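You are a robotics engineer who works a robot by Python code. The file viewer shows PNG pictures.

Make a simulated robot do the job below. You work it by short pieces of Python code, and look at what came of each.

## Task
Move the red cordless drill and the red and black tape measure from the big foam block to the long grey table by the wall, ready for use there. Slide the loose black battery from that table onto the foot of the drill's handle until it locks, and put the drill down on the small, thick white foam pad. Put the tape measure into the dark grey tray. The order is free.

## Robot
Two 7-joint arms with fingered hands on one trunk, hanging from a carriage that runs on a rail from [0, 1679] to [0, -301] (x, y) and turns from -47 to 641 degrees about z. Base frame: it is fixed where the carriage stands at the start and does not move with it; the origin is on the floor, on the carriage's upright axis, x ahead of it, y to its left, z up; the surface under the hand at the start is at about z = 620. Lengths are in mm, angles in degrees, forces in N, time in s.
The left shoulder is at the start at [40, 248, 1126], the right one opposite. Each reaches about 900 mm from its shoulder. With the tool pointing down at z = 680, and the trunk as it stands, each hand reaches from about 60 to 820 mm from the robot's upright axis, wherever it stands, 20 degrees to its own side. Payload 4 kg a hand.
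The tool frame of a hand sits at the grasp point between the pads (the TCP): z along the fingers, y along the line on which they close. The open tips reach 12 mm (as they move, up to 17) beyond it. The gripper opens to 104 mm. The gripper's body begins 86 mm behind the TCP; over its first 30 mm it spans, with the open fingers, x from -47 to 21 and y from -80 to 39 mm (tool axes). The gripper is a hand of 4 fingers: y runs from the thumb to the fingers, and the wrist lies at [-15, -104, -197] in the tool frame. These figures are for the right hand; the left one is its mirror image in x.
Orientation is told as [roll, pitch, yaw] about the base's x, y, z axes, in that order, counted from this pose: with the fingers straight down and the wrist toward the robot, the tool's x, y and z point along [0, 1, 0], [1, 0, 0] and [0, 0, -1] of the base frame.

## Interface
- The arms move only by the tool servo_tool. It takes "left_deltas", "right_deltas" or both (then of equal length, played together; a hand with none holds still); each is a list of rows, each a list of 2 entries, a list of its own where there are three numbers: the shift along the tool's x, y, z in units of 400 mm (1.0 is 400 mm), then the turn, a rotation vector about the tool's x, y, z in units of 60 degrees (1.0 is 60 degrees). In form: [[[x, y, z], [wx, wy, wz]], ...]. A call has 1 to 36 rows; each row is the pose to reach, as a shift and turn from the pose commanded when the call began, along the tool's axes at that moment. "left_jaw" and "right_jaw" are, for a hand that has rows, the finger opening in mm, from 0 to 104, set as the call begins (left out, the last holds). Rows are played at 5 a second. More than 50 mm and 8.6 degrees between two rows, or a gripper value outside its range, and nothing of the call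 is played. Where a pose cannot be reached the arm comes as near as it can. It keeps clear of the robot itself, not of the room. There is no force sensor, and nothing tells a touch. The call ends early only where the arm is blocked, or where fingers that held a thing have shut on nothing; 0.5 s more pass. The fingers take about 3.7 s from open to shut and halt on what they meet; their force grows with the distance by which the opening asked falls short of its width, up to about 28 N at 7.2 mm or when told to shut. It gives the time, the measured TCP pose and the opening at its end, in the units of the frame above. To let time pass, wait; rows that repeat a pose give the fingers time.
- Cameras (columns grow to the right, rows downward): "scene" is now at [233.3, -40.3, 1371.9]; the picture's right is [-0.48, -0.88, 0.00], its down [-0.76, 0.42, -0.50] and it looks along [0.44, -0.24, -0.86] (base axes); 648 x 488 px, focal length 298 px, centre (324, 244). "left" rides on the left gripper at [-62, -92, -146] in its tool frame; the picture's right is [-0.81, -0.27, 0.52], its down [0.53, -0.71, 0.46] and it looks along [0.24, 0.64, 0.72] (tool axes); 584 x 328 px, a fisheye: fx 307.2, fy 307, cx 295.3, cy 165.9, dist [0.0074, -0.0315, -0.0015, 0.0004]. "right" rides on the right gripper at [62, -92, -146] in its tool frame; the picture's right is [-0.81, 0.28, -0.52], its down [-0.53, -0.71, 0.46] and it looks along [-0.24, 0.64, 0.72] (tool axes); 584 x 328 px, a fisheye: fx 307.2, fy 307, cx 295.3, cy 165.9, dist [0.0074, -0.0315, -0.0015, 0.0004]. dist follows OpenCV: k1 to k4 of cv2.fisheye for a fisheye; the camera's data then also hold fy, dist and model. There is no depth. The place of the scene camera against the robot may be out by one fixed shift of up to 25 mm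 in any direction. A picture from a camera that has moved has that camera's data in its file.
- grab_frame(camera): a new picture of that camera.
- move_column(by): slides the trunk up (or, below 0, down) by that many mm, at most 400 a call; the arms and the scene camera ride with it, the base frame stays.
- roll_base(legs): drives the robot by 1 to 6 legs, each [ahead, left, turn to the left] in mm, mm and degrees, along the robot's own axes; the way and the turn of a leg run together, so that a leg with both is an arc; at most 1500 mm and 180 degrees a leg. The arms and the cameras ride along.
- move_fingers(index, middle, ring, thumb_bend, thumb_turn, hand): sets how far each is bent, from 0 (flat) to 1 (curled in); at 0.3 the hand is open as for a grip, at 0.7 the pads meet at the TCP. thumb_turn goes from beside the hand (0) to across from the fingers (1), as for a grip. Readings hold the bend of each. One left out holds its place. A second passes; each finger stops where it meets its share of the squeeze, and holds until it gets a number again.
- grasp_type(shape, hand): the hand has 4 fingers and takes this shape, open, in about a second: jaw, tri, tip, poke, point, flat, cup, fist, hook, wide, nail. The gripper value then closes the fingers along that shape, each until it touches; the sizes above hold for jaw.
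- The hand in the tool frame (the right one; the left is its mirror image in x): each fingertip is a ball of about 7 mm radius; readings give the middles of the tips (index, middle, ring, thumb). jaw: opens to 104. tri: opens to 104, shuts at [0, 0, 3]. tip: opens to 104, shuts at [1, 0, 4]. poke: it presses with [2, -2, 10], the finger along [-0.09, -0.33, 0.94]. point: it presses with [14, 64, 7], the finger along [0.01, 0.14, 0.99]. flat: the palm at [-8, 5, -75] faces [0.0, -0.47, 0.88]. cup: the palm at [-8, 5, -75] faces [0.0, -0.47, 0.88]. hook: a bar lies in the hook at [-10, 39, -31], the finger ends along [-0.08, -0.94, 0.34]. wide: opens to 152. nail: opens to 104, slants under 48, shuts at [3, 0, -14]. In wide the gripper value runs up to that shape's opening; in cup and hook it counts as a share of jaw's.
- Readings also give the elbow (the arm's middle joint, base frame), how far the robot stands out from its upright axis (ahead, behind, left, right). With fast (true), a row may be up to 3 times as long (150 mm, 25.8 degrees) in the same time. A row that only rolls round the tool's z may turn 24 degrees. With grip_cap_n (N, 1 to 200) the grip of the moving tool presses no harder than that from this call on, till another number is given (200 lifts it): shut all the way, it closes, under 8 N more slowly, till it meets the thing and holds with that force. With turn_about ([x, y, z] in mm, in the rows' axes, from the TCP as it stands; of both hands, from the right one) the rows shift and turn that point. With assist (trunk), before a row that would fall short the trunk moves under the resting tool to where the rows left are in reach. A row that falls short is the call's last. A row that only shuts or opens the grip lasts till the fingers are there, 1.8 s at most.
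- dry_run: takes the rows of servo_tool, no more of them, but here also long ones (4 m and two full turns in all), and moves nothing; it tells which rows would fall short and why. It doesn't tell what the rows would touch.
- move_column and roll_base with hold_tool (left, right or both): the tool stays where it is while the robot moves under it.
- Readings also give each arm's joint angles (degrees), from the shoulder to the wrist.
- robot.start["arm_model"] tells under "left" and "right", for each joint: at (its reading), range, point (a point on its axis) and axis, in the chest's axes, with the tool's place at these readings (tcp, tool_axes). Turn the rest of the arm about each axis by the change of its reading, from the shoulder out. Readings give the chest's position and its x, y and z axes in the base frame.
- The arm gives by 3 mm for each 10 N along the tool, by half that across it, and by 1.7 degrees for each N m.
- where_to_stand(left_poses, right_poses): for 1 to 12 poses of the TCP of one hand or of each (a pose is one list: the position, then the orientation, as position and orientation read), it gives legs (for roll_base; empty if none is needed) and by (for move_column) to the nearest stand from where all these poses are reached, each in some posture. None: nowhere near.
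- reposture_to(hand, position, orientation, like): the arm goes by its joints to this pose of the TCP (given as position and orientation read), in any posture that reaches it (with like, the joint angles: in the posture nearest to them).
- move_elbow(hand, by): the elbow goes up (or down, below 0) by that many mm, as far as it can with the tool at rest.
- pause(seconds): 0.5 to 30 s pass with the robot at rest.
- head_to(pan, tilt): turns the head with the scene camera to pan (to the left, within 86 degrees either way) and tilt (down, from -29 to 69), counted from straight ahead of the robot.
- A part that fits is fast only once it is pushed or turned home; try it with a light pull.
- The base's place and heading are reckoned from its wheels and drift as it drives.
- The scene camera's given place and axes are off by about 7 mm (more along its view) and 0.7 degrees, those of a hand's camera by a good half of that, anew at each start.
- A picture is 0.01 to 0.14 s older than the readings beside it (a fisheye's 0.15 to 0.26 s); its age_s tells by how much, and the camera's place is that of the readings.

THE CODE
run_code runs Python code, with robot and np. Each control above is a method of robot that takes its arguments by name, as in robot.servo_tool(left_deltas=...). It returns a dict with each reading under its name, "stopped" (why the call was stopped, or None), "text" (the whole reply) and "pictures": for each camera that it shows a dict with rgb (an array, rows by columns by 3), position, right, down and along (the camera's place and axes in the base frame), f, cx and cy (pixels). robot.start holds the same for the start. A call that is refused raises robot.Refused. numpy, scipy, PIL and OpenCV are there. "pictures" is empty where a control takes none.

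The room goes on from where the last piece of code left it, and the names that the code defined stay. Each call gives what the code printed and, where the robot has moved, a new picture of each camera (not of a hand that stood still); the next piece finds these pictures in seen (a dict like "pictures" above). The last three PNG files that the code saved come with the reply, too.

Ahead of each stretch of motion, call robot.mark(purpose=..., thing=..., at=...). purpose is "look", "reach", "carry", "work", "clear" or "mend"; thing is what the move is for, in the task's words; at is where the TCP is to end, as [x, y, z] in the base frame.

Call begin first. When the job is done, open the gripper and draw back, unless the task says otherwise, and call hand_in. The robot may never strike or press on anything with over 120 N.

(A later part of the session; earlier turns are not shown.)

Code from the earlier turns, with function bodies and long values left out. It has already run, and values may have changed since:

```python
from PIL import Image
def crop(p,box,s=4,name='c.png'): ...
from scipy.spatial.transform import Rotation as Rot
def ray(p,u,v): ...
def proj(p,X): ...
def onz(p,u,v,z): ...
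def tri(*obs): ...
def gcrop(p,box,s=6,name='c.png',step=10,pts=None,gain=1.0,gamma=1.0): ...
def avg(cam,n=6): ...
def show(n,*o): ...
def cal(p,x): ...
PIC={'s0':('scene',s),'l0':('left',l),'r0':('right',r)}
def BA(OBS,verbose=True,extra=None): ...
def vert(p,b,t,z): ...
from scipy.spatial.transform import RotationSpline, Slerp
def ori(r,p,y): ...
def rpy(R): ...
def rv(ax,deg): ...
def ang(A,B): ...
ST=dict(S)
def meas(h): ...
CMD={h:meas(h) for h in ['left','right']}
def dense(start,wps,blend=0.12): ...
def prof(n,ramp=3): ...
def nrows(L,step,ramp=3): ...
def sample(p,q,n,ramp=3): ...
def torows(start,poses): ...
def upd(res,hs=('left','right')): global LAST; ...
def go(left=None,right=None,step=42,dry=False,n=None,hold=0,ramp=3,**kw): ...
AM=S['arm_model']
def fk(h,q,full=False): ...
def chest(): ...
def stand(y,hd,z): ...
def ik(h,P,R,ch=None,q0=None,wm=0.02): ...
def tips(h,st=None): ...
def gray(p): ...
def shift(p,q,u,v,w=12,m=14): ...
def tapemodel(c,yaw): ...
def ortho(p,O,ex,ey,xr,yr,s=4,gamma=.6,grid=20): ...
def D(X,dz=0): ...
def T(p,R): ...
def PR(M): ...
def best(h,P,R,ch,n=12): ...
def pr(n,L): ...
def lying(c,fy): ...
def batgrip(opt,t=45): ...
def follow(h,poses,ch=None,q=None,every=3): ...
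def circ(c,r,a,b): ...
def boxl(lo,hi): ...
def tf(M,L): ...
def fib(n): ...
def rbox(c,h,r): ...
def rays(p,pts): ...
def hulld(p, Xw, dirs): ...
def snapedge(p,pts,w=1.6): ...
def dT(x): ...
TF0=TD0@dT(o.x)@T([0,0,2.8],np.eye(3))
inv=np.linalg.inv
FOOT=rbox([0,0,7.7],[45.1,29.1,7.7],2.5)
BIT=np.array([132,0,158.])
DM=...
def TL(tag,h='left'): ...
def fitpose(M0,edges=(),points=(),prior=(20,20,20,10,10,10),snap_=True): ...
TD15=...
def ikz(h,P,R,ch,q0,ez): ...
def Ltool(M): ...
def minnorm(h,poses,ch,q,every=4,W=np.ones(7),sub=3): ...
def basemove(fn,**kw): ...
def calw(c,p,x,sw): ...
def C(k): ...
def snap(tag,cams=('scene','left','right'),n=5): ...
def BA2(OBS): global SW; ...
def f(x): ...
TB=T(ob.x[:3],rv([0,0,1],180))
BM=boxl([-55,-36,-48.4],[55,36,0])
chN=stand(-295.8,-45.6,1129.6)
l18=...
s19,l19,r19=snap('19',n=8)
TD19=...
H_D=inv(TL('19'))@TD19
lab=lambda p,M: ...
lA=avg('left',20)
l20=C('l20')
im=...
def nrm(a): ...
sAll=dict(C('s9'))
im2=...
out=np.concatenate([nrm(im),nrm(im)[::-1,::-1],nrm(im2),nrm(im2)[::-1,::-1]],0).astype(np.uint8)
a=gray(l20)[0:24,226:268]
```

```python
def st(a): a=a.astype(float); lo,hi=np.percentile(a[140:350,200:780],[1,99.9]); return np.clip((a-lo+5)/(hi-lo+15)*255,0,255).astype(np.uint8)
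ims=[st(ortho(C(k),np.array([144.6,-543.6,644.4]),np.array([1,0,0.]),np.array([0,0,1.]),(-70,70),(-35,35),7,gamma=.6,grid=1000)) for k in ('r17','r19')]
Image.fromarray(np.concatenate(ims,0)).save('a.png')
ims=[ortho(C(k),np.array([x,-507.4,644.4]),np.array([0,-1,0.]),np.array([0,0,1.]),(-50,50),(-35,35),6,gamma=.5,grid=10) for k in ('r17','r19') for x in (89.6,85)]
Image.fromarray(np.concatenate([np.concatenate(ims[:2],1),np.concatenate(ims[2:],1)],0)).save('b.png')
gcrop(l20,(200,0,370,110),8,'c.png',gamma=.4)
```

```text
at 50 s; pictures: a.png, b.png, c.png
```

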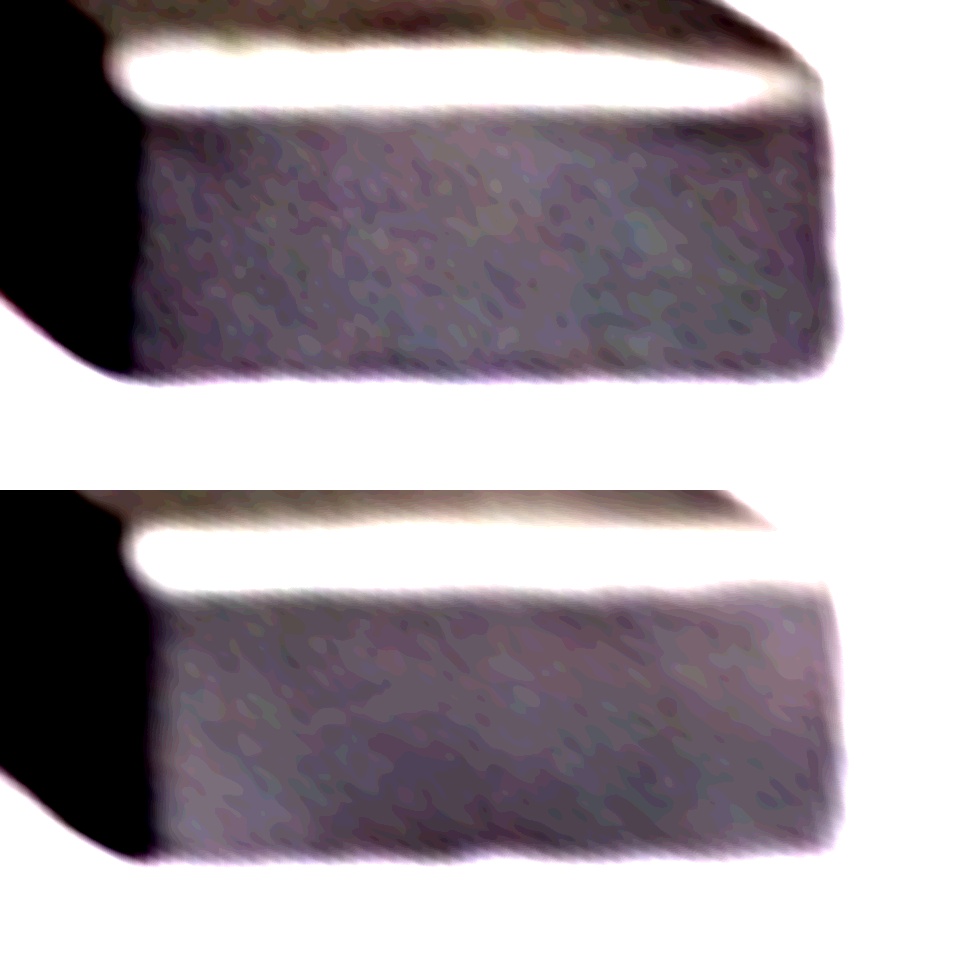

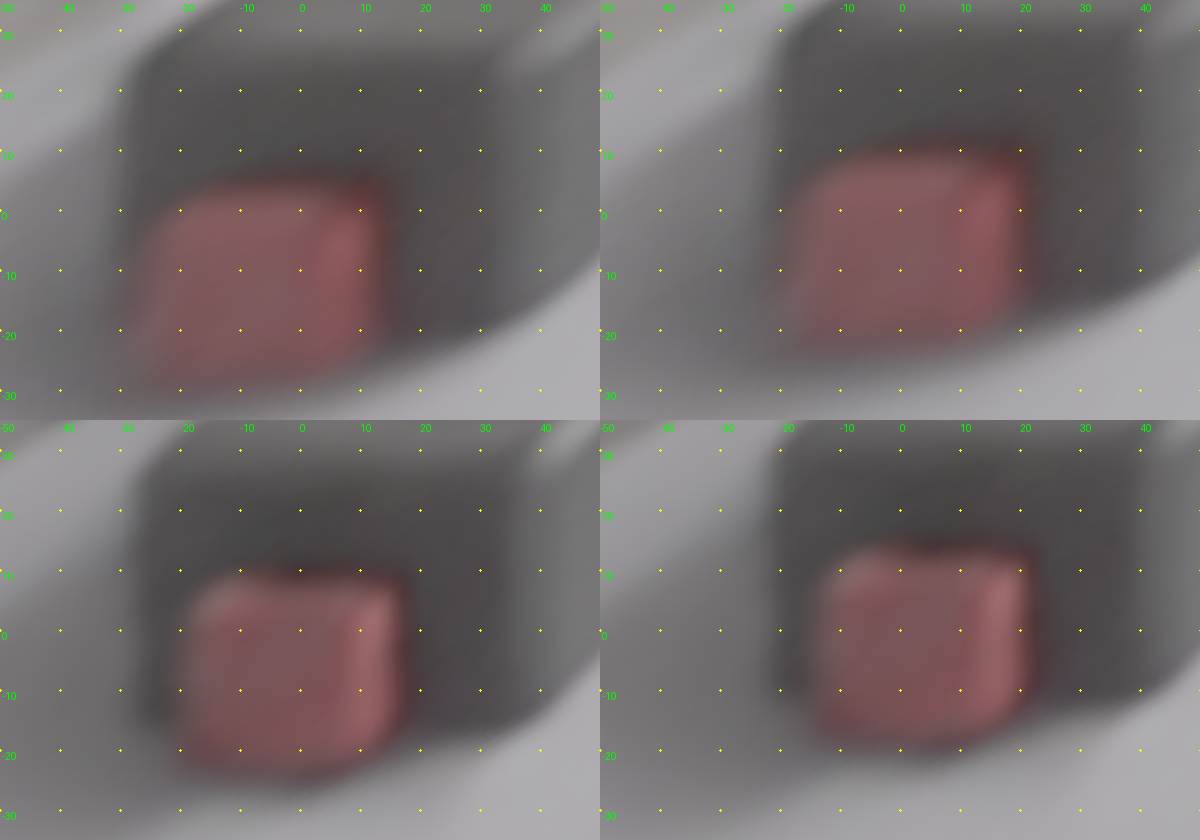

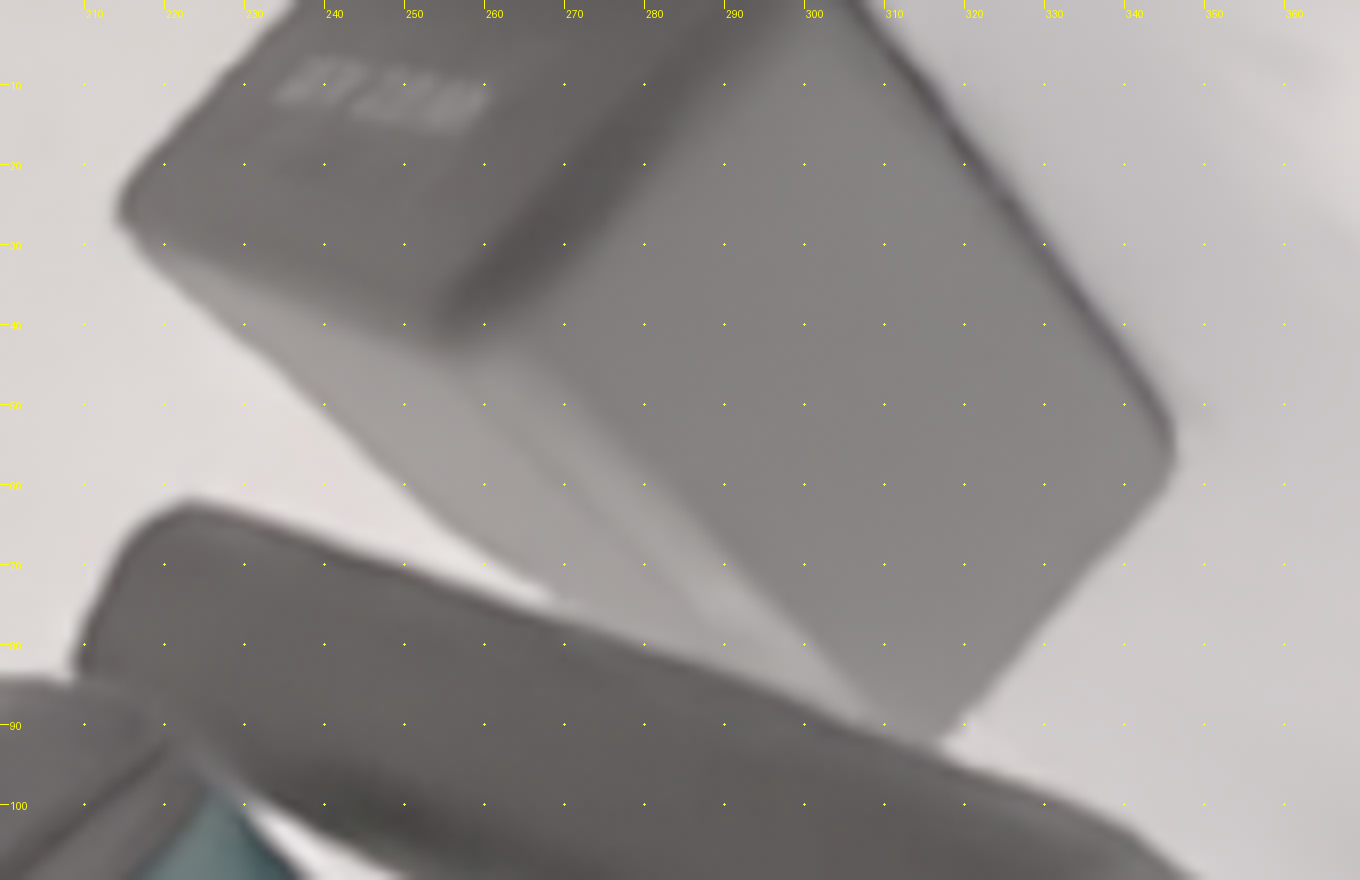

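```python
LB=[np.array([[5,32,154],[39,32,154],[39,32,162],[5,32,162],[5,32,154]])]
gcrop(C('r19'),(350,200,440,290),12,'a.png',gamma=.8,pts=tf(TD19,LB+DM[12:15]))
gcrop(C('s19'),(205,325,330,425),10,'b.png',gamma=.7,pts=tf(TD19,LB))
gcrop(C('s17'),(45,115,135,205),12,'c.png',gamma=.7)
```

```text
at 50 s; pictures: a.png, b.png, c.png
```

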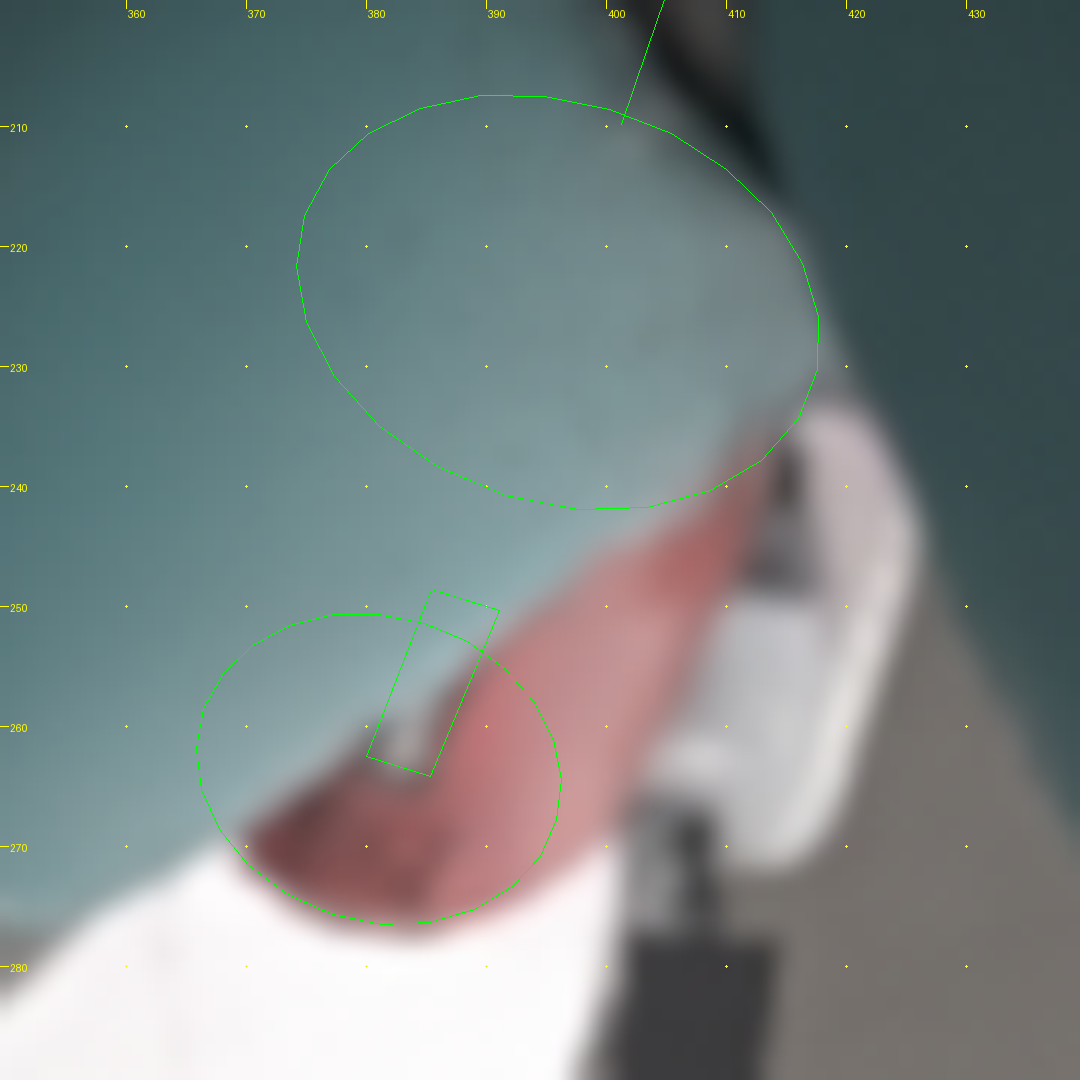

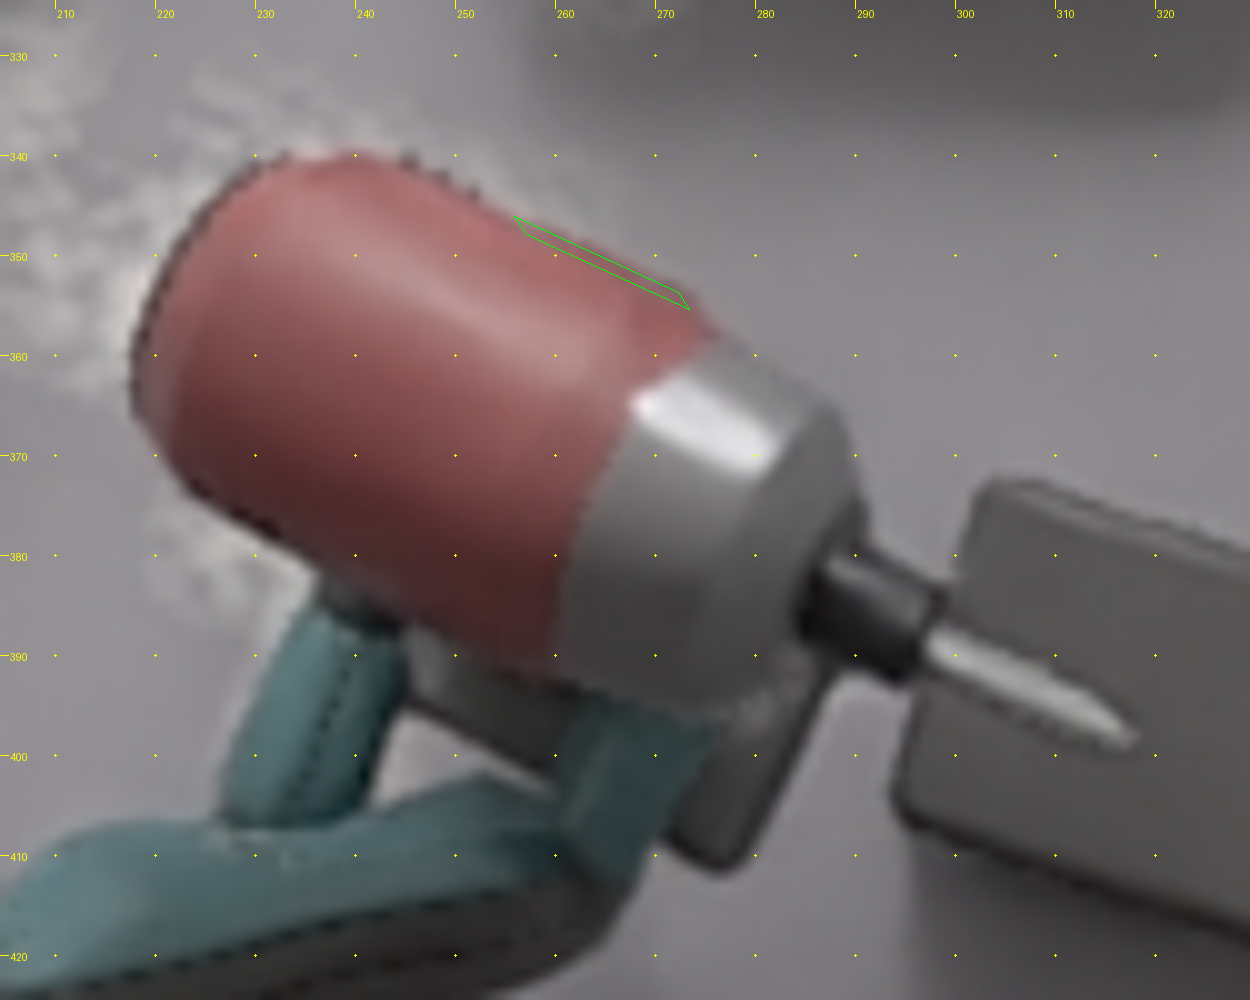

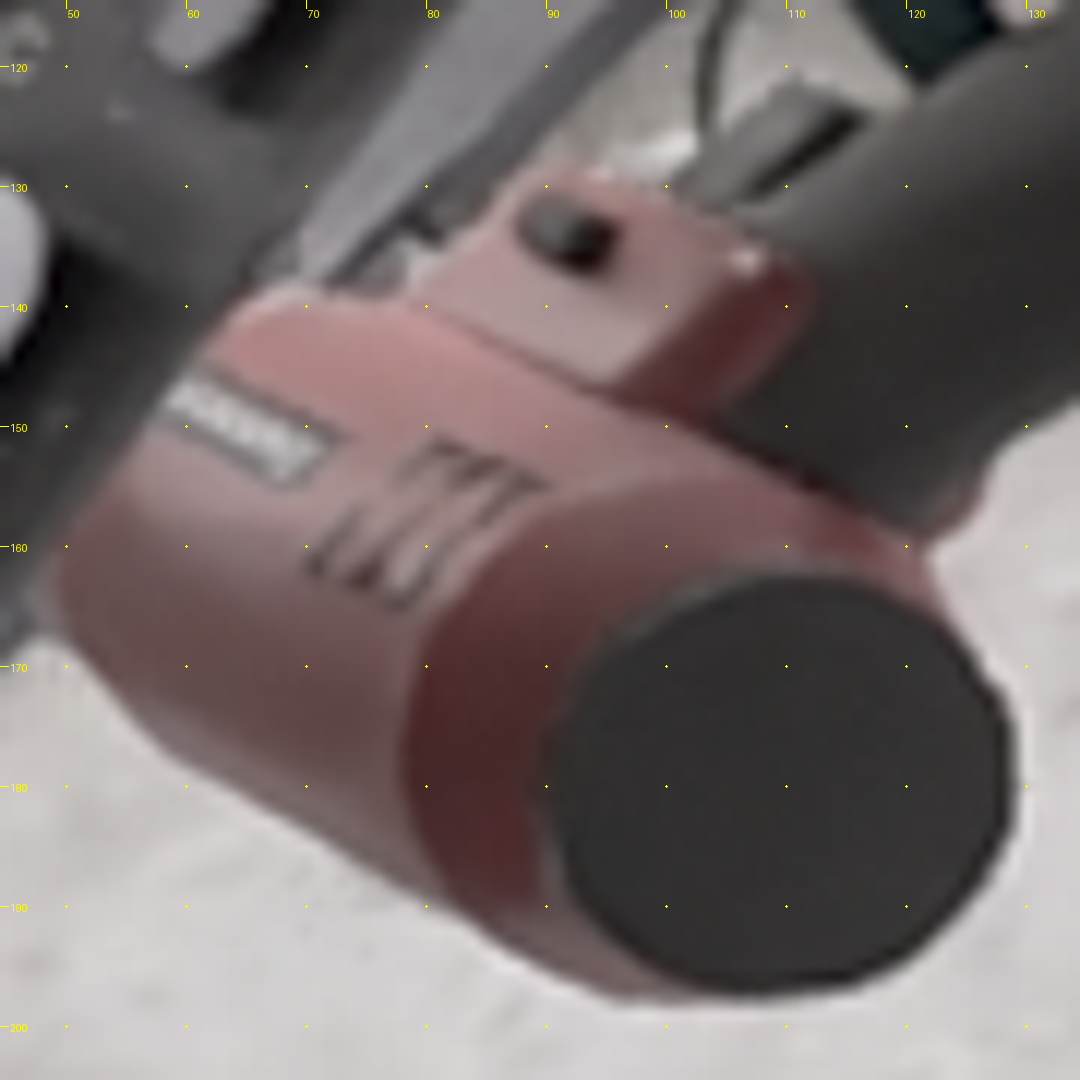

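```python
import time
def fkJ(h,q):
    m=AM[h]; R=np.eye(3); t=np.zeros(3); pts=[]; ax=[]
    for a,p,d in zip(m['axis'],m['point'],np.radians(np.array(q)-m['at'])):
        a=np.array(a); a=a/np.linalg.norm(a); p=np.array(p); pts.append(R@p+t); ax.append(R@a)
        K=np.array([[0,-a[2],a[1]],[a[2],0,-a[0]],[-a[1],a[0],0]]); Ri=np.eye(3)+np.sin(d)*K+(1-np.cos(d))*K@K
        t=t+R@(p-Ri@p); R=R@Ri
    P=R@np.array(m['tcp'])+t; RT=R@np.array(m['tool_axes']).T; ax=np.array(ax); pts=np.array(pts)
    return P,RT,pts,np.concatenate([np.cross(ax,P-pts),300*ax],1).T*np.pi/180
def sim(h,poses,ch,q):
    c,Cc=ch; q=np.array(q,float); rg=np.array(AM[h]['range']); out=[]
    for P,R in poses:
        Pl=Cc.T@(P-c); Rl=Cc.T@R
        for it in range(2):
            p,Rt,pts,J=fkJ(h,q); E=Rl@Rt.T; e=np.concatenate([Pl-p,150*np.array([E[2,1]-E[1,2],E[0,2]-E[2,0],E[1,0]-E[0,1]])])
            mg=np.minimum(q-rg[:,0],rg[:,1]-q); W=np.clip(mg/30,0.02,1)
            q=q+W*(J.T@np.linalg.solve(J*W@J.T+0.02*np.eye(6),e))
        out.append((q.copy(),np.minimum(q-rg[:,0],rg[:,1]-q).min(),Cc@pts[3]+c,Cc@pts[5]+c))
    return out
def line(a,b,n=16):
    Rs=Slerp([0,1],Rot.from_matrix([a[1],b[1]]))(np.arange(1,n+1)/n).as_matrix()
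    return [(np.array(a[0])+(np.array(b[0])-a[0])*(i+1)/n,Rs[i]) for i in range(n)]
GB=(np.array([139,-507.4,650]),ori(0,0,90)); GBup=(GB[0]+[0,0,80],GB[1])
o1=sim('right',line(CMD['right'],GBup),chN,ST['right_joint angles']); print('grasp',o1[-1]); qR=o1[-1][0]
B_T=T([5,0,-27],np.eye(3))
def drillpose(P,psi,rho,pit=0): return T(P,rv([0,0,1],psi)@rv([0,1,0],-pit)@rv([1,0,0],-rho))
t0=time.time(); res=[]
for P in ([270,-620,850],[300,-680,930],[270,-620,1000],[330,-660,830]):
  for psi in (-180,-150,-120,-90,-60):
    for rho in (0,30,60,90):
      for pit in (0,35):
        M=drillpose(P,psi,rho,pit)
        a=sim('left',line(CMD['left'],Ltool(M),12),chN,ST['left_joint angles'])
        A=PR(M@T([100,0,0],np.eye(3))@B_T); B=PR(M@T([-20,0,0],np.eye(3))@B_T)
        b=sim('right',line(GBup,A,12)+line(A,B,3),chN,qR)
        res.append((min(min(x[1] for x in a[2:]),min(x[1] for x in b)),P,psi,rho,pit,a[-1],b[-1],ang(CMD['left'][1],Ltool(M)[1]),ang(GB[1],A[1]),min(abs(x[0][5]) for x in a),min(abs(x[0][5]) for x in b)))
print(time.time()-t0)
res.sort(key=lambda r:-r[0])
for r_ in res[:30]: print(round(r_[0]),r_[1:5],'L',r_[5][0].round(),r_[5][2].round(),'R',r_[6][0].round(),r_[6][2].round(),np.round(r_[7:]))
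```

```text
grasp (array([ 42.4,  42.4, -76.5, 122.1,  83.6, -73.3, -65.2]), np.float64(21.933534134522674), array([-163.5, -764.7,  942.6]), array([ 153.9, -611.2,  927.9]))
1.5381190776824951
9 ([330, -660, 830], -90, 90, 35) L [  88.   39. -120.  107.  -15.  -18.   78.] [ 525. -212. 1107.] R [  62.   45. -107.  128.  -13.  -65. -128.] [-146. -799. 1005.] [ 95. 142.  18.  50.]
9 ([330, -660, 830], -90, 60, 0) L [ 80.  26. -96. 106.  44. -74.   6.] [ 497. -285. 1074.] R [ 14.  46. -61. 114. -67. -15. -77.] [-257. -703.  900.] [104. 139.  18.   5.]
8 ([330, -660, 830], -120, 60, 35) L [  90.   38. -120.  109.  -20.  -19.   57.] [ 524. -218. 1117.] R [  70.   22. -132.  111.  -32.  -94.  -91.] [ -19. -770. 1006.] [ 69. 147.  16.  78.]
7 ([330, -660, 830], -120, 60, 0) L [ 118.    9. -140.  103.   64.  -22.    3.] [ 438. -336. 1262.] R [  50.   30. -108.  113.  -45.  -79.  -74.] [ -96. -751.  931.] [ 81. 129.  12.  68.]
7 ([330, -660, 830], -120, 30, 0) L [  78.   27. -101.  115.   14.  -69.  -13.] [ 498. -275. 1060.] R [  48.   18. -115.   83.  -72.  -91.  -52.] [ -43. -711.  907.] [ 69. 154.  17.  74.]
7 ([330, -660, 830], -90, 30, 0) L [  56.   15.  -81.  106.    0. -101.  -14.] [ 434. -304.  955.] R [  26.   33.  -80.   86. -126.  -53.  -18.] [-168. -698.  872.] [ 98. 159.  23.  34.]
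6 ([330, -660, 830], -120, 30, 35) L [ 60.  41. -96. 118. -28. -52.  22.] [ 500. -183.  994.] R [  63.   22. -133.   89.  -68.  -89.  -75.] [ -37. -759.  971.] [ 66. 172.  29.  77.]
6 ([330, -660, 830], -120, 0, 0) L [ 49.  25. -89. 115. -34. -77. -30.] [ 448. -239.  930.] R [  41.   -5. -115.   32.  -84. -108.  -28.] [  29. -604.  878.] [ 69. 180.  23.  74.]
6 ([330, -660, 830], -90, 60, 35) L [ 63.  39. -94. 119.  -5. -59.  33.] [ 503. -195. 1006.] R [ 42.  50. -94. 111. -73. -34. -91.] [-207. -769.  957.] [ 90. 162.  30.  22.]
4 ([300, -680, 930], -90, 90, 0) L [ 123.   15. -133.   99.  118.  -28.  -10.] [ 458. -297. 1275.] R [  50.   63.  -70.  140.   36.  -48. -141.] [-251. -791. 1028.] [115. 120.  12.  34.]
3 ([330, -660, 830], -60, 60, 35) L [ 39.  23. -74. 116. -22. -93.  26.] [ 417. -223.  893.] R [  41.   50.  -80.   94.    3.   28. -169.] [-204. -770.  958.] [114. 179.  34.   3.]
3 ([270, -620, 850], -60, 30, 35) L [  18.   -0.  -69.  108.  -69. -109.   -4.] [ 259. -247.  823.] R [ 19.  33. -51.  78. 161. -67.  19.] [-186. -688.  867.] [121. 165.  33.  67.]
3 ([300, -680, 930], -60, 30, 35) L [  32.   -7.  -64.  102.  -60. -110.  -11.] [ 281. -322.  863.] R [ 27.  35. -48.  79. 161. -66.  30.] [-170. -720.  892.] [121. 165.  33.  66.]
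3 ([300, -680, 930], -90, 60, 0) L [ 91.  21. -92. 105.  56. -81.   6.] [ 487. -314. 1134.] R [ 23.  60. -63. 131. -40. -20. -92.] [-283. -748.  968.] [104. 139.  18.   0.]
2 ([270, -620, 850], -90, 60, 0) L [ 72.  26. -88. 117.  38. -88.   9.] [ 490. -281. 1038.] R [  4.  53. -60. 127. -70. -20. -80.] [-303. -694.  919.] [104. 139.  19.  13.]
2 ([270, -620, 850], -120, 30, 0) L [ 70.  26. -94. 125.  10. -83. -17.] [ 486. -275. 1021.] R [  48.   22. -120.   97.  -75.  -99.  -60.] [ -66. -724.  910.] [ 69. 154.  17.  74.]
2 ([270, -620, 850], -60, 60, 35) L [  30.   20.  -74.  125.  -31. -101.   20.] [ 379. -213.  861.] R [  25.   58.  -67.  110.   -6.   24. -166.] [-272. -748.  960.] [114. 179.  34.   0.]
2 ([270, -620, 850], -90, 0, 0) L [  31.    4.  -79.  107.  -55. -107.  -44.] [ 319. -281.  853.] R [  30.   19.  -91.   66. -129.  -92.  -16.] [ -93. -666.  856.] [ 98. 180.  25.  57.]
2 ([270, -620, 850], -120, 0, 0) L [ 43.  23. -89. 123. -39. -86. -37.] [ 423. -235.  902.] R [  43.    8. -117.   62.  -92. -112.  -45.] [ -14. -664.  884.] [ 69. 180.  23.  74.]
2 ([270, -620, 850], -90, 30, 0) L [  48.   11.  -78.  116.   -9. -113.  -20.] [ 400. -302.  917.] R [  24.   41.  -86.  100. -120.  -56.  -29.] [-211. -711.  891.] [ 98. 159.  23.  41.]
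2 ([300, -680, 930], -120, 0, 0) L [ 61.  19. -87. 120. -20. -87. -37.] [ 454. -297.  978.] R [  55.   15. -116.   75.  -87. -106.  -46.] [ -14. -724.  937.] [ 69. 180.  20.  74.]
2 ([300, -680, 930], -90, 90, 35) L [ 104.   36. -121.  114.   10.  -21.   66.] [ 518. -226. 1179.] R [  65.   57.  -95.  142.    1.  -66. -140.] [-205. -807. 1042.] [ 95. 142.  18.  51.]
2 ([300, -680, 930], -150, 90, 0) L [  97.    9. -105.   67.  -51.   68.   94.] [ 450. -364. 1161.] R [  82.   16. -100.  123.   30. -112.  -64.] [  29. -766. 1079.] [87. 94.  2. 77.]
2 ([270, -620, 850], -90, 90, 0) L [ 106.   27. -124.  112.   77.  -35.   16.] [ 501. -271. 1196.] R [  43.   61.  -84.  142.    8.  -47. -127.] [-254. -777.  997.] [115. 120.  14.  28.]
1 ([270, -620, 1000], -60, 30, 35) L [  27.  -11.  -63.  117.  -72. -114.  -28.] [ 247. -319.  854.] R [ 21.  45. -46. 104. 163. -52.  33.] [-225. -725.  908.] [121. 165.  32.  52.]
1 ([330, -660, 830], -90, 30, 35) L [ 40.  25. -80. 115. -35. -86.   9.] [ 424. -218.  897.] R [  7.  23. -37.  80. 163. -46.   3.] [-185. -616.  828.] [ 93. 176.  33.  46.]
1 ([300, -680, 930], -90, 30, 0) L [  67.    8.  -77.  107.   10. -111.  -17.] [ 429. -356. 1010.] R [  24.   46.  -72.  108. -119.  -42.  -24.] [-227. -726.  910.] [ 98. 159.  21.  32.]
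1 ([300, -680, 930], -90, 0, 0) L [  48.   -1.  -76.  102.  -40. -109.  -46.] [ 352. -349.  917.] R [  36.   26.  -84.   77. -127.  -81.  -13.] [-105. -708.  884.] [ 98. 180.  23.  53.]
1 ([300, -680, 930], -120, 30, 0) L [ 89.  22. -96. 116.  29. -76. -15.] [ 490. -308. 1124.] R [  56.   31. -113.  107.  -71.  -89.  -62.] [ -88. -766.  954.] [ 69. 154.  14.  75.]
1 ([330, -660, 830], -90, 90, 0) L [ 118.   10. -146.   98.  132.  -13.  -26.] [ 419. -348. 1276.] R [  44.   53.  -79.  129.   17.  -43. -134.] [-214. -778.  976.] [115. 120.  10.  26.]
at 50 s; pictures: none, as the robot has not moved
```

```python
def sim(h,poses,ch,q,k=1.5):
    c,Cc=ch; q=np.array(q,float); rg=np.array(AM[h]['range']); mid=rg.mean(1); half=(rg[:,1]-rg[:,0])/2; out=[]
    for P,R in poses:
        Pl=Cc.T@(P-c); Rl=Cc.T@R
        for it in range(2):
            p,Rt,pts,J=fkJ(h,q); E=Rl@Rt.T; e=np.concatenate([Pl-p,150*np.array([E[2,1]-E[1,2],E[0,2]-E[2,0],E[1,0]-E[0,1]])])
            mg=half-abs(q-mid); g=-np.sign(q-mid)*np.clip((45-mg)/15,0,3)*k
            q=q+g+J.T@np.linalg.solve(J@J.T+0.02*np.eye(6),e-J@g)
        out.append((q.copy(),(half-abs(q-mid)).min(),Cc@pts[3]+c,Cc@pts[5]+c))
    return out
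rs=np.random.RandomState(1); res=[]; t0=time.time()
while time.time()-t0<60:
    rel=np.array([rs.uniform(420,720),rs.uniform(-250,150),0]); P=chN[1]@rel+[0,-296,rs.uniform(780,1150)]
    psi=rs.uniform(-190,-30); rho=rs.uniform(0,130); pit=rs.uniform(-30,50)
    M=drillpose(P,psi,rho,pit)
    a=sim('left',line(CMD['left'],Ltool(M),10),chN,ST['left_joint angles'])
    ma=min(x[1] for x in a[1:])
    if ma<12: continue
    A=PR(M@T([100,0,0],np.eye(3))@B_T); B=PR(M@T([-30,0,0],np.eye(3))@B_T)
    b=sim('right',line(GBup,A,10)+line(A,B,3),chN,qR)
    if min(x[3][2] for x in b)<750: continue
    res.append((min(a[-1][1],min(x[1] for x in b[9:]),min(x[1] for x in b)+12,ma+12),P.round(),round(psi),round(rho),round(pit),a[-1],b[-1],ang(CMD['left'][1],Ltool(M)[1]),ang(GB[1],A[1]),min(abs(x[0][5]) for x in a),min(abs(x[0][5]) for x in b)))
res.sort(key=lambda r:-r[0]); print(len(res))
for r_ in res[:30]: print(round(r_[0]),*r_[1:5],'L',r_[5][0].round(),r_[5][2].round(),'R',r_[6][0].round(),r_[6][2].round(),np.round(r_[7:]))
```

```text
2967
36 [ 396. -738.  910.] -34 98 41 L [ 50.  27. -71. 108. -10. -74.  54.] [ 459. -236.  944.] R [ 63.  50. -77.  96. 110. -34.  83.] [-167. -809. 1032.] [125. 178.  37.  34.]
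35 [ 560. -721.  860.] -88 69 43 L [  85.   39. -111.   81.  -26.  -13.   79.] [ 524. -211. 1097.] R [  54.   19.  -84.   75.  -36.  -21. -125.] [ -24. -737.  947.] [ 90. 163.  13.  13.]
34 [ 489. -691.  849.] -92 83 35 L [  86.   41. -112.   85.  -60.    3.  116.] [ 526. -203. 1105.] R [  68.   25. -104.   99.   -8.  -52. -124.] [ -30. -777. 1010.] [ 92. 146.   2.  40.]
34 [ 531. -723.  886.] -102 77 1 L [ 79.  20. -78.  52. -95.  62. 120.] [ 486. -307. 1077.] R [  59.   22.  -83.   93.    4.  -42. -115.] [ -27. -755.  971.] [101. 123.   5.  26.]
34 [ 451. -713.  787.] -140 95 -21 L [  82.   11. -102.   54.  -71.   77.   99.] [ 308. -451. 1054.] R [ 59.  14. -90.  94.   9. -69. -74.] [   7. -732.  965.] [105.  87.   3.  60.]
34 [ 475. -804.  867.] -119 79 -8 L [  68.   17.  -72.   71. -109.   78.  122.] [ 330. -451. 1111.] R [ 59.  27. -83.  96.   2. -50. -98.] [ -55. -769.  975.] [ 97. 110.   3.  34.]
33 [ 567. -690.  919.] -102 55 47 L [  87.   48. -107.   89.  -43.  -12.   83.] [ 531. -163. 1111.] R [  71.   13. -108.   77.  -40.  -44. -102.] [  30. -746. 1018.] [ 79. 167.  12.  36.]
33 [ 475. -693.  924.] -40 99 49 L [ 63.  45. -84. 111. -11. -55.  68.] [ 512. -162. 1019.] R [ 78.  40. -96.  97.  74. -16. 126.] [ -98. -815. 1071.] [117. 179.  38.  16.]
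33 [ 379. -811.  843.] -50 83 50 L [ 47.  13. -72.  86. -27. -62.  50.] [ 407. -288.  913.] R [ 40.  44. -57.  78. 131. -34.  44.] [-173. -769.  950.] [112. 176.  36.  34.]
33 [ 492. -607.  830.] -78 76 33 L [  83.   56. -111.  109.    3.  -28.   49.] [ 527. -114. 1096.] R [  55.   26.  -95.   97.  -22.  -31. -128.] [ -58. -756.  952.] [101. 158.  24.  20.]
33 [ 483. -648.  780.] -83 69 47 L [ 61.  49. -96.  98. -38. -31.  73.] [ 509. -138. 1011.] R [  53.   24. -101.   83.  -58.  -32. -104.] [ -54. -746.  940.] [ 92. 169.  31.  23.]
33 [ 547. -741.  921.] -117 55 22 L [ 78.  32. -79.  71. -96.  34. 110.] [ 511. -249. 1073.] R [  70.   11. -106.   77.  -30.  -57.  -86.] [  39. -736. 1010.] [ 73. 146.   3.  49.]
32 [ 547. -647.  916.] -82 66 36 L [  97.   53. -115.  104.   15.  -28.   39.] [ 531. -136. 1146.] R [  57.   22.  -85.   89.  -22.  -22. -132.] [ -34. -752.  961.] [ 96. 163.  22.  11.]
32 [ 470. -773.  818.] -120 56 30 L [  80.   25. -105.   68.  -70.    7.  100.] [ 496. -287. 1075.] R [  61.   17. -110.   76.  -42.  -61.  -83.] [  -7. -741.  965.] [ 69. 148.   1.  55.]
32 [ 517. -779.  981.] -109 67 9 L [ 85.  15. -74.  52. -98.  59. 116.] [ 476. -331. 1110.] R [  67.   26.  -85.   97.   -5.  -47. -109.] [ -36. -780. 1012.] [ 87. 132.   5.  31.]
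32 [ 535. -644.  903.] -88 61 48 L [  80.   56. -102.  106.  -19.  -29.   59.] [ 526. -114. 1088.] R [  63.   22.  -98.   87.  -46.  -32. -111.] [ -21. -760.  985.] [ 89. 172.  27.  22.]
32 [ 427. -571.  833.] -109 115 -14 L [  89.   31. -114.   70.  -46.   68.  119.] [ 513. -256. 1113.] R [  67.   17.  -85.  110.   47.  -72. -110.] [   8. -755. 1005.] [129.  88.   3.  62.]
31 [ 498. -709.  990.] -117 80 -9 L [ 90.  11. -76.  43. -90.  84. 108.] [ 466. -347. 1132.] R [ 74.  20. -85. 105.  17. -66. -97.] [   5. -773. 1047.] [ 99. 109.   6.  52.]
31 [ 558. -693. 1024.] -97 52 47 L [ 104.   49. -113.  100.    1.  -23.   49.] [ 528. -150. 1176.] R [  71.   23.  -92.   88.  -37.  -30. -116.] [ -15. -776. 1025.] [ 83. 173.  20.  20.]
31 [ 506. -666.  891.] -117 69 -18 L [  77.   20.  -72.   65. -113.   82.  114.] [ 484. -307. 1065.] R [ 58.  13. -91.  96. -16. -61. -75.] [  11. -726.  960.] [ 98. 114.   3.  48.]
31 [ 513. -713. 1059.] -102 82 5 L [ 94.  23. -78.  56. -83.  73. 125.] [ 497. -294. 1156.] R [  81.   25.  -81.  106.   34.  -60. -125.] [ -16. -792. 1088.] [101. 121.   5.  47.]
31 [ 518. -656.  832.] -104 64 39 L [  82.   48. -110.   90.  -58.   -5.   97.] [ 528. -160. 1087.] R [  66.   11. -114.   83.  -31.  -59. -100.] [  31. -730.  989.] [ 80. 155.   5.  51.]
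31 [ 519. -778. 1099.] -117 84 -3 L [ 106.    8. -104.   34.  -48.   79.  101.] [ 315. -454. 1176.] R [  87.   20.  -79.   96.   38.  -67. -115.] [  10. -782. 1121.] [ 97. 109.   1.  57.]
30 [ 512. -677. 1032.] -111 75 1 L [ 91.  29. -76.  68. -89.  74. 120.] [ 509. -269. 1140.] R [  79.   18.  -89.  106.   14.  -66. -103.] [  20. -771. 1072.] [ 94. 121.   3.  52.]
30 [ 434. -613.  781.] -110 74 -24 L [  92.   22. -116.   79.   90.  -60.  -42.] [ 493. -305. 1131.] R [ 38.  22. -87. 103. -29. -49. -76.] [ -80. -703.  886.] [109. 109.   9.  33.]
30 [ 529. -623.  953.] -117 87 -13 L [  97.   26. -100.   57.  -68.   78.  108.] [ 503. -280. 1162.] R [ 75.   7. -88.  98.  22. -69. -92.] [  63. -732. 1048.] [106. 103.   1.  58.]
30 [ 471. -645.  894.] -120 94 -9 L [  93.   21. -107.   57.  -57.   71.  106.] [ 492. -306. 1141.] R [ 72.  14. -91. 106.  24. -74. -92.] [  30. -750. 1027.] [106.  98.   4.  63.]
30 [ 503. -635. 1124.] -102 73 30 L [108.  52. -96.  95. -72.  40. 132.] [ 524. -132. 1197.] R [  97.   18.  -95.  113.   22.  -71. -122.] [  19. -775. 1165.] [ 86. 143.   3.  58.]
30 [ 428. -842.  908.] -142 67 -3 L [  93.   22. -104.   85.  -68.   47.  102.] [ 316. -457. 1113.] R [  71.   19. -100.   91.   -7.  -78.  -73.] [   2. -766. 1022.] [ 73. 116.   4.  72.]
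30 [ 538. -662.  980.] -110 57 47 L [  90.   55. -101.   96.  -89.    0.  128.] [ 530. -126. 1123.] R [  85.   12. -116.   94.  -18.  -64. -110.] [  48. -754. 1088.] [ 74. 162.   0.  55.]
at 50 s; pictures: none, as the robot has not moved
```

```python
GB=(np.array([138.6,-507.4,646]),ori(0,0,90)); GBup=(GB[0]+[0,0,62],GB[1]); B_T=T([6,0,-24],np.eye(3))
def dry(**W):
    print(robot.dry_run(**{h+'_deltas':torows(CMD[h],w) for h,w in W.items()})['text'].split('\n')[0][:400])
for P,psi,rho,pit in [([480,-710,880],-130,90,0),([480,-710,880],-120,85,0),([500,-720,920],-120,85,-8),([470,-740,880],-135,85,-10)]:
    M=drillpose(P,psi,rho,pit); Lp=Ltool(M)
    up=(CMD['left'][0]+[15,-10,45],CMD['left'][1])
    l1=[up]+line(up,Lp,11)
    a=sim('left',l1,chN,ST['left_joint angles'])
    A=PR(M@T([105,0,-5],np.eye(3))@B_T); B=PR(M@T([-40,0,0],np.eye(3))@B_T)
    r1_=line(CMD['right'],GBup,12); r2_=[GB,(GB[0]+[0,0,90],GB[1])]; r2_+=line(r2_[-1],A,10)+line(A,B,3)
    b=sim('right',r1_+r2_,chN,ST['right_joint angles'])
    print(P,psi,rho,pit,'L',a[-1],'\n   R',b[-4],b[-1],min(x[1] for x in b[3:]))
    dry(left=l1+[Lp]*len(r2_),right=r1_+r2_)
    B2=PR(M@T([0,0,0],rv([0,0,1],180))@B_T); pr('H2',best('right',*B2,chN,6))
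```

```text
[480, -710, 880] -130 90 0 L (array([  95. ,  -10.7, -186.8,   21.8, -142.6,  -75.4,  245.4]), np.float64(-73.40687075606326), array([ 377.2, -426. , 1159.6]), array([ 574.7, -700.4, 1059. ])) 
   R (array([  78.4,   32.1, -100.3,  109.1,   20.3,  -69.9,  -89.8]), np.float64(34.92907526592627), array([ -55.9, -804. , 1066.9]), array([ 243.8, -636.1,  986.2])) (array([ 76.6,   7.9, -98.4,  92.2,  22.1, -77. , -87.8]), np.float64(30.892518278473503), array([  60.9, -734. , 1049.7]), array([ 339.9, -527.8,  985.5])) 7.561165151740056
left hand would fall short: row 8, 9, 10, 11, 12, 13, 14, 15, 16, 17, 18, 19, 20, 21, 22, 23, 24, 25, 26, 27 (row 8: joint 3, 7 at its end (1 is at the shoulder); short by 21.0 mm and 7.0 degrees; another posture of the arm reaches the last pose; with assist the robot looks for a place from which the rows are in reach)
H2
     [ 35.7   8.7 -74.5  72.8 -98.1 -71.9 120.9] 31.7 elb [ -26.2 -652.6  870.4] wr [ 304.7 -574.7  775.6]
     [ 22.8   2.6 -54.8  72.8  60.8  59.4 -54.5] 25.6 elb [ -42.4 -592.8  836.6] wr [ 304.7 -574.7  775.6]
[480, -710, 880] -120 85 0 L (array([ 107.9,  -13.3, -187.6,   46.1, -135.5,  -58.5,  242.7]), np.float64(-70.72703637044452), array([ 359.2, -426.5, 1210.1]), array([ 560.6, -677.7, 1065.9])) 
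   R (array([ 72.6,  37.4, -96.2, 107.6,  12.4, -56.3, -97.8]), np.float64(36.39968401408093), array([ -90. , -807.3, 1045.1]), array([ 226.8, -673.4,  965.8])) (array([ 70.6,  15.5, -95.5,  98.8,  11.2, -69.1, -94.4]), np.float64(38.48146969797546), array([  20.3, -754. , 1020.3]), array([ 303.7, -551. ,  965.9])) 7.561165151740056
left hand would fall short: row 8, 9, 10, 11, 12, 13, 14, 15, 16, 17, 18, 19, 20, 21, 22, 23, 24, 25, 26, 27 (row 8: joint 3, 7 at its end (1 is at the shoulder); short by 6.0 mm and 2.0 degrees; another posture of the arm reaches the last pose; with assist the robot looks for a place from which the rows are in reach)
H2
     [  40.1   12.4  -80.4   70.  -102.3  -73.   135. ] 35.4 elb [ -29.4 -677.8  885.6] wr [ 292.4 -612.1  756.7]
     [ 25.6   6.8 -57.   70.   53.3  60.  -38.6] 29.8 elb [ -49.5 -618.2  843.5] wr [ 292.5 -612.1  756.7]
[500, -720, 920] -120 85 -8 L (array([  94. ,    2.5, -113.7,   27. ,  -49.4,   73.3,   93.1]), np.float64(24.975771632975757), array([ 440.4, -375.2, 1152.4]), array([ 574.9, -699. , 1112.7])) 
   R (array([ 71. ,  37.1, -89.5, 104.9,  18.2, -51.4, -99.2]), np.float64(39.065294112276874), array([ -89.3, -806. , 1041.2]), array([ 241.3, -692.9,  991.6])) (array([ 71.7,  16.3, -88.9,  98.2,  16.5, -65.1, -95.2]), np.float64(39.25467002177409), array([  18.8, -758.8, 1029.5]), array([ 317.5, -571.8, 1011.5])) 7.561165151740056
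every row is in reach
H2
     [  39.3    9.   -72.9   70.9 -101.3  -69.6  136.9] 32.0 elb [ -15.9 -665.5  883.9] wr [ 321.1 -607.2  796.7]
     [ 28.5   3.8 -55.7  70.9  60.2  59.2 -38.8] 26.8 elb [ -27.3 -617.1  851.8] wr [ 321.1 -607.2  796.6]
[470, -740, 880] -135 85 -10 L (array([  76.2,  -11.7, -199.3,  -17. , -149.4,  -89. ,  257.5]), np.float64(-85.4705623535973), array([ 351.6, -441.9, 1127.2]), array([ 523.5, -745.2, 1073. ])) 
   R (array([ 70.8,  35.4, -97.8, 108.4,   7.9, -66.3, -77.8]), np.float64(35.56942445507811), array([ -80.9, -802.2, 1034.2]), array([ 225.2, -649.2,  948. ])) (array([ 71.9,  12. , -94.9,  93.3,  12.3, -74.7, -78.9]), np.float64(34.958224141220455), array([  38.3, -743.8, 1026.4]), array([ 329.5, -551.6,  973.1])) 7.561165151740056
left hand would fall short: row 8, 9, 10, 11, 12, 13, 14, 15, 16, 17, 18, 19, 20, 21, 22, 23, 24, 25, 26, 27 (row 8: joint 3, 7 at its end (1 is at the shoulder); short by 26.0 mm and 8.0 degrees; no clear posture reaches the last pose from here; it does with the tool turned by [-14.0, -26.0, -5.0] degrees about the base axes; with assist the robot looks for a place from which the rows are in reac
H2
     [  35.6    2.7  -71.4   61.6 -100.7  -82.1  131. ] 25.7 elb [  -1.2 -629.5  870.7] wr [ 329.4 -581.7  757. ]
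     [ 29.2  -0.2 -60.   61.6  67.3  75.9 -47.1] 22.8 elb [  -9.3 -601.3  854. ] wr [ 329.4 -581.7  757. ]
at 50 s; pictures: scene
```

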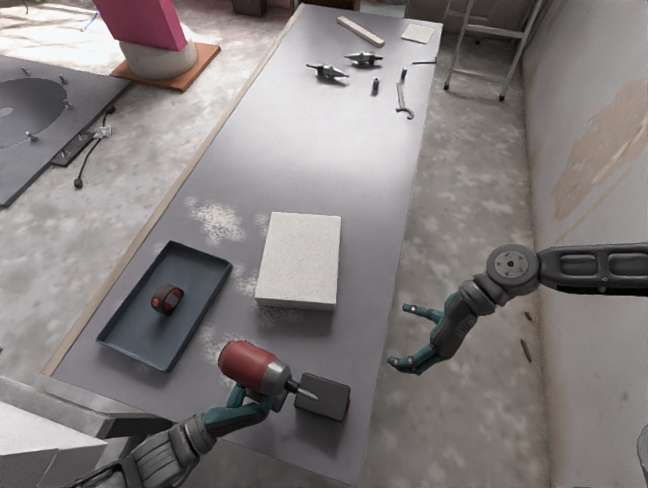

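```python
MJ=drillpose([480,-690,880],-120,85,-5); Lp=Ltool(MJ)
qT=ikz('left',*Lp,chN,np.array([82,15,-90,55,-75,70,110.]),1090); print(qT)
def jpath(h,q0,q1,P1,ch,n,ramp=3):
    def W(q): p,R=fk(h,q); return ch[1]@p+ch[0],Rot.from_matrix(ch[1]@R).as_matrix()
    a,b=W(q0),W(q1); d0=CMD[h][0]-a[0]; d1=P1[0]-b[0]
    r0=Rot.from_matrix(CMD[h][1]@a[1].T).as_rotvec(); r1=Rot.from_matrix(P1[1]@b[1].T).as_rotvec(); out=[]
    for t in prof(n,ramp):
        p,R=W(np.array(q0)*(1-t)+q1*t); out.append((p+d0*(1-t)+d1*t,Rot.from_rotvec(r0*(1-t)+r1*t).as_matrix()@R))
    return out
n=24
LP=jpath('left',ST['left_joint angles'],qT[0],Lp,chN,n)
d=dense(CMD['right'],[([70,-620,790],Slerp([0,1],Rot.from_matrix([CMD['right'][1],GB[1]]))(0.5).as_matrix()),GBup]); RP=sample(d[0],d[1],n)
DP=np.concatenate(DM); HP=np.array([[x,y,z] for x in(-47,24) for y in(-68,74) for z in(-60,11)]+[[62,-92,-146],[-15,-104,-197],[-47,-60,-129],[-47,0,-129]])
for i in range(0,n,2):
    W=tf(T(*LP[i])@H_D,[DP])[0]; Hh=tf(T(*RP[i]),[HP])[0]
    print(i,LP[i][0],'low',W[W[:,2].argmin()],'dist',np.linalg.norm(W[:,None]-Hh[None],axis=2).min().round(),'step',round(ang(LP[i][1],LP[i+1][1]),1))
dry(left=LP,right=RP)
for x in sim('left',LP,chN,ST['left_joint angles'])[::4]: print(x)
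```

```text
(array([ 82.5,  17. , -85.9,  51. , -79.6,  71.4, 105. ]), 0.0, array([ 473.9, -331. , 1090. ]))
0 [ 273.7 -540.7  732.8] low [ 301.4 -528.   668.6] dist 126.0 step 3.1
2 [ 311.3 -574.2  713.3] low [ 342.1 -553.3  652.8] dist 116.0 step 5.1
4 [ 363.3 -614.1  698. ] low [ 395.2 -582.6  642.8] dist 158.0 step 5.0
6 [ 415.2 -648.1  693.4] low [ 356.5 -624.9  642.4] dist 183.0 step 5.0
8 [ 463.3 -675.3  697.8] low [ 402.2 -654.5  648.7] dist 231.0 step 5.0
10 [ 504.6 -695.3  709.3] low [ 440.1 -678.2  663.2] dist 289.0 step 5.0
12 [ 536.7 -708.7  725.9] low [ 468.3 -696.5  684.1] dist 317.0 step 5.1
14 [ 558.1 -716.4  746. ] low [ 485.8 -709.9  709.8] dist 319.0 step 5.1
16 [ 568.3 -719.5  768.7] low [ 492.5 -719.2  739.7] dist 325.0 step 5.1
18 [ 567.5 -719.2  793.9] low [ 489.3 -725.2  773.2] dist 331.0 step 5.1
20 [ 556.9 -716.4  821.7] low [ 477.4 -728.   810.4] dist 328.0 step 4.8
22 [ 543.3 -712.8  845.2] low [ 463.7 -728.1  841.6] dist 321.0 step 1.4
every row is in reach
(array([  66.1,   49.1, -127.2,  109.4, -129.8,  -33.1,   71.1]), np.float64(19.814559927623748), array([ 511.9, -136.8, 1019.8]), array([ 373.1, -343.8,  770.1]))
(array([  68.2,   44.1, -119.4,   99.8, -122.9,  -15.2,   77.5]), np.float64(27.637167613683346), array([ 512.8, -168. , 1022.9]), array([ 420.5, -417.7,  791.4]))
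(array([  71.9,   37.9, -112.4,   88.9, -114.2,    4. ,   85. ]), np.float64(34.57034947163838), array([ 511.2, -208.7, 1033.2]), array([ 467. , -497.9,  835.9]))
(array([  76.9,   31.3, -107.6,   77.9, -102.1,   22.1,   90.7]), np.float64(39.40953390449428), array([ 506.2, -251.5, 1055.2]), array([ 505.2, -567. ,  897.3]))
(array([  81.3,   25.3, -102.5,   67. ,  -89.4,   40.4,   96.1]), np.float64(44.46366155530785), array([ 496.4, -287.6, 1076.8]), array([ 535.7, -620.8,  967.6]))
(array([ 85.3,  19.5, -97.8,  55.9, -76.5,  59. , 101.5]), np.float64(42.50161207375337), array([ 482.7, -319.2, 1099.7]), array([ 559.1, -658.1, 1038.2]))
at 50 s; pictures: scene
```

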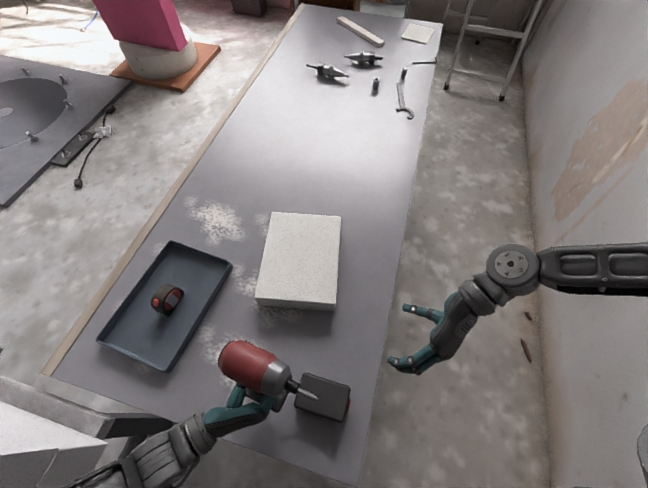

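```python
def jpath(h,q0,q1,P1,ch,n,ramp=3,bump=np.zeros(7)):
    def W(q): p,R=fk(h,q); return ch[1]@p+ch[0],Rot.from_matrix(ch[1]@R).as_matrix()
    a,b=W(q0),W(q1); d0=CMD[h][0]-a[0]; d1=P1[0]-b[0]
    r0=Rot.from_matrix(CMD[h][1]@a[1].T).as_rotvec(); r1=Rot.from_matrix(P1[1]@b[1].T).as_rotvec(); out=[]
    for t in prof(n,ramp):
        p,R=W(np.array(q0)*(1-t)+q1*t+np.array(bump)*4*t*(1-t)); out.append((p+d0*(1-t)+d1*t,Rot.from_rotvec(r0*(1-t)+r1*t).as_matrix()@R))
    return out
n=20
LP=jpath('left',ST['left_joint angles'],qT[0],Lp,chN,n,bump=[10,-3,0,10,0,0,0])
RP=sample(d[0],d[1],n)
for i in range(0,n,2):
    W=tf(T(*LP[i])@H_D,[DP])[0]; Hh=tf(T(*RP[i]),[HP])[0]
    print(i,LP[i][0],'low',W[W[:,2].argmin()],'cam',tf(T(*LP[i]),[[[-62,-92,-146]]])[0][0],'dist',np.linalg.norm(W[:,None]-Hh[None],axis=2).min().round(),'step',round(ang(LP[i][1],LP[i+1][1]),1),Hh[:,2].min().round())
dry(left=LP,right=RP)
```

```text
0 [ 271.8 -544.8  738.6] low [ 299.6 -532.7  674.3] cam [ 382.8 -404.   700.3] dist 124.0 step 2.4 765.0
2 [ 297.8 -599.8  750.2] low [ 329.9 -582.3  689.3] cam [ 405.9 -453.1  730.2] dist 112.0 step 4.2 766.0
4 [ 334.9 -662.2  770.5] low [ 369.9 -636.1  714.3] cam [ 431.8 -506.5  773.8] dist 136.0 step 4.6 767.0
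6 [ 374.7 -712.4  794.5] low [ 319.3 -687.5  740.7] cam [ 452.9 -548.5  819.5] dist 163.0 step 5.1 769.0
8 [ 415.1 -748.9  819.3] low [ 356.9 -725.7  767.8] cam [ 469.6 -579.7  864.6] dist 225.0 step 5.8 767.0
10 [ 453.9 -770.1  841.3] low [ 390.7 -750.5  794.4] cam [ 482.8 -601.2  906.6] dist 248.0 step 6.5 757.0
12 [ 488.3 -775.8  856.8] low [ 418.8 -761.9  817.4] cam [ 494.1 -614.2  943.4] dist 281.0 step 7.3 741.0
14 [ 515.6 -766.3  863.3] low [ 440.1 -760.5  834.2] cam [ 505.4 -619.7  973. ] dist 303.0 step 8.2 726.0
16 [ 533.5 -743.1  859.9] low [ 454.1 -747.8  844.1] cam [ 519.4 -618.4  993.6] dist 315.0 step 8.5 711.0
18 [ 540.  -717.2  851.4] low [ 460.3 -731.3  847.1] cam [ 533.3 -612.7 1001.9] dist 319.0 step 2.6 699.0
every row is in reach
at 50 s; pictures: scene
```

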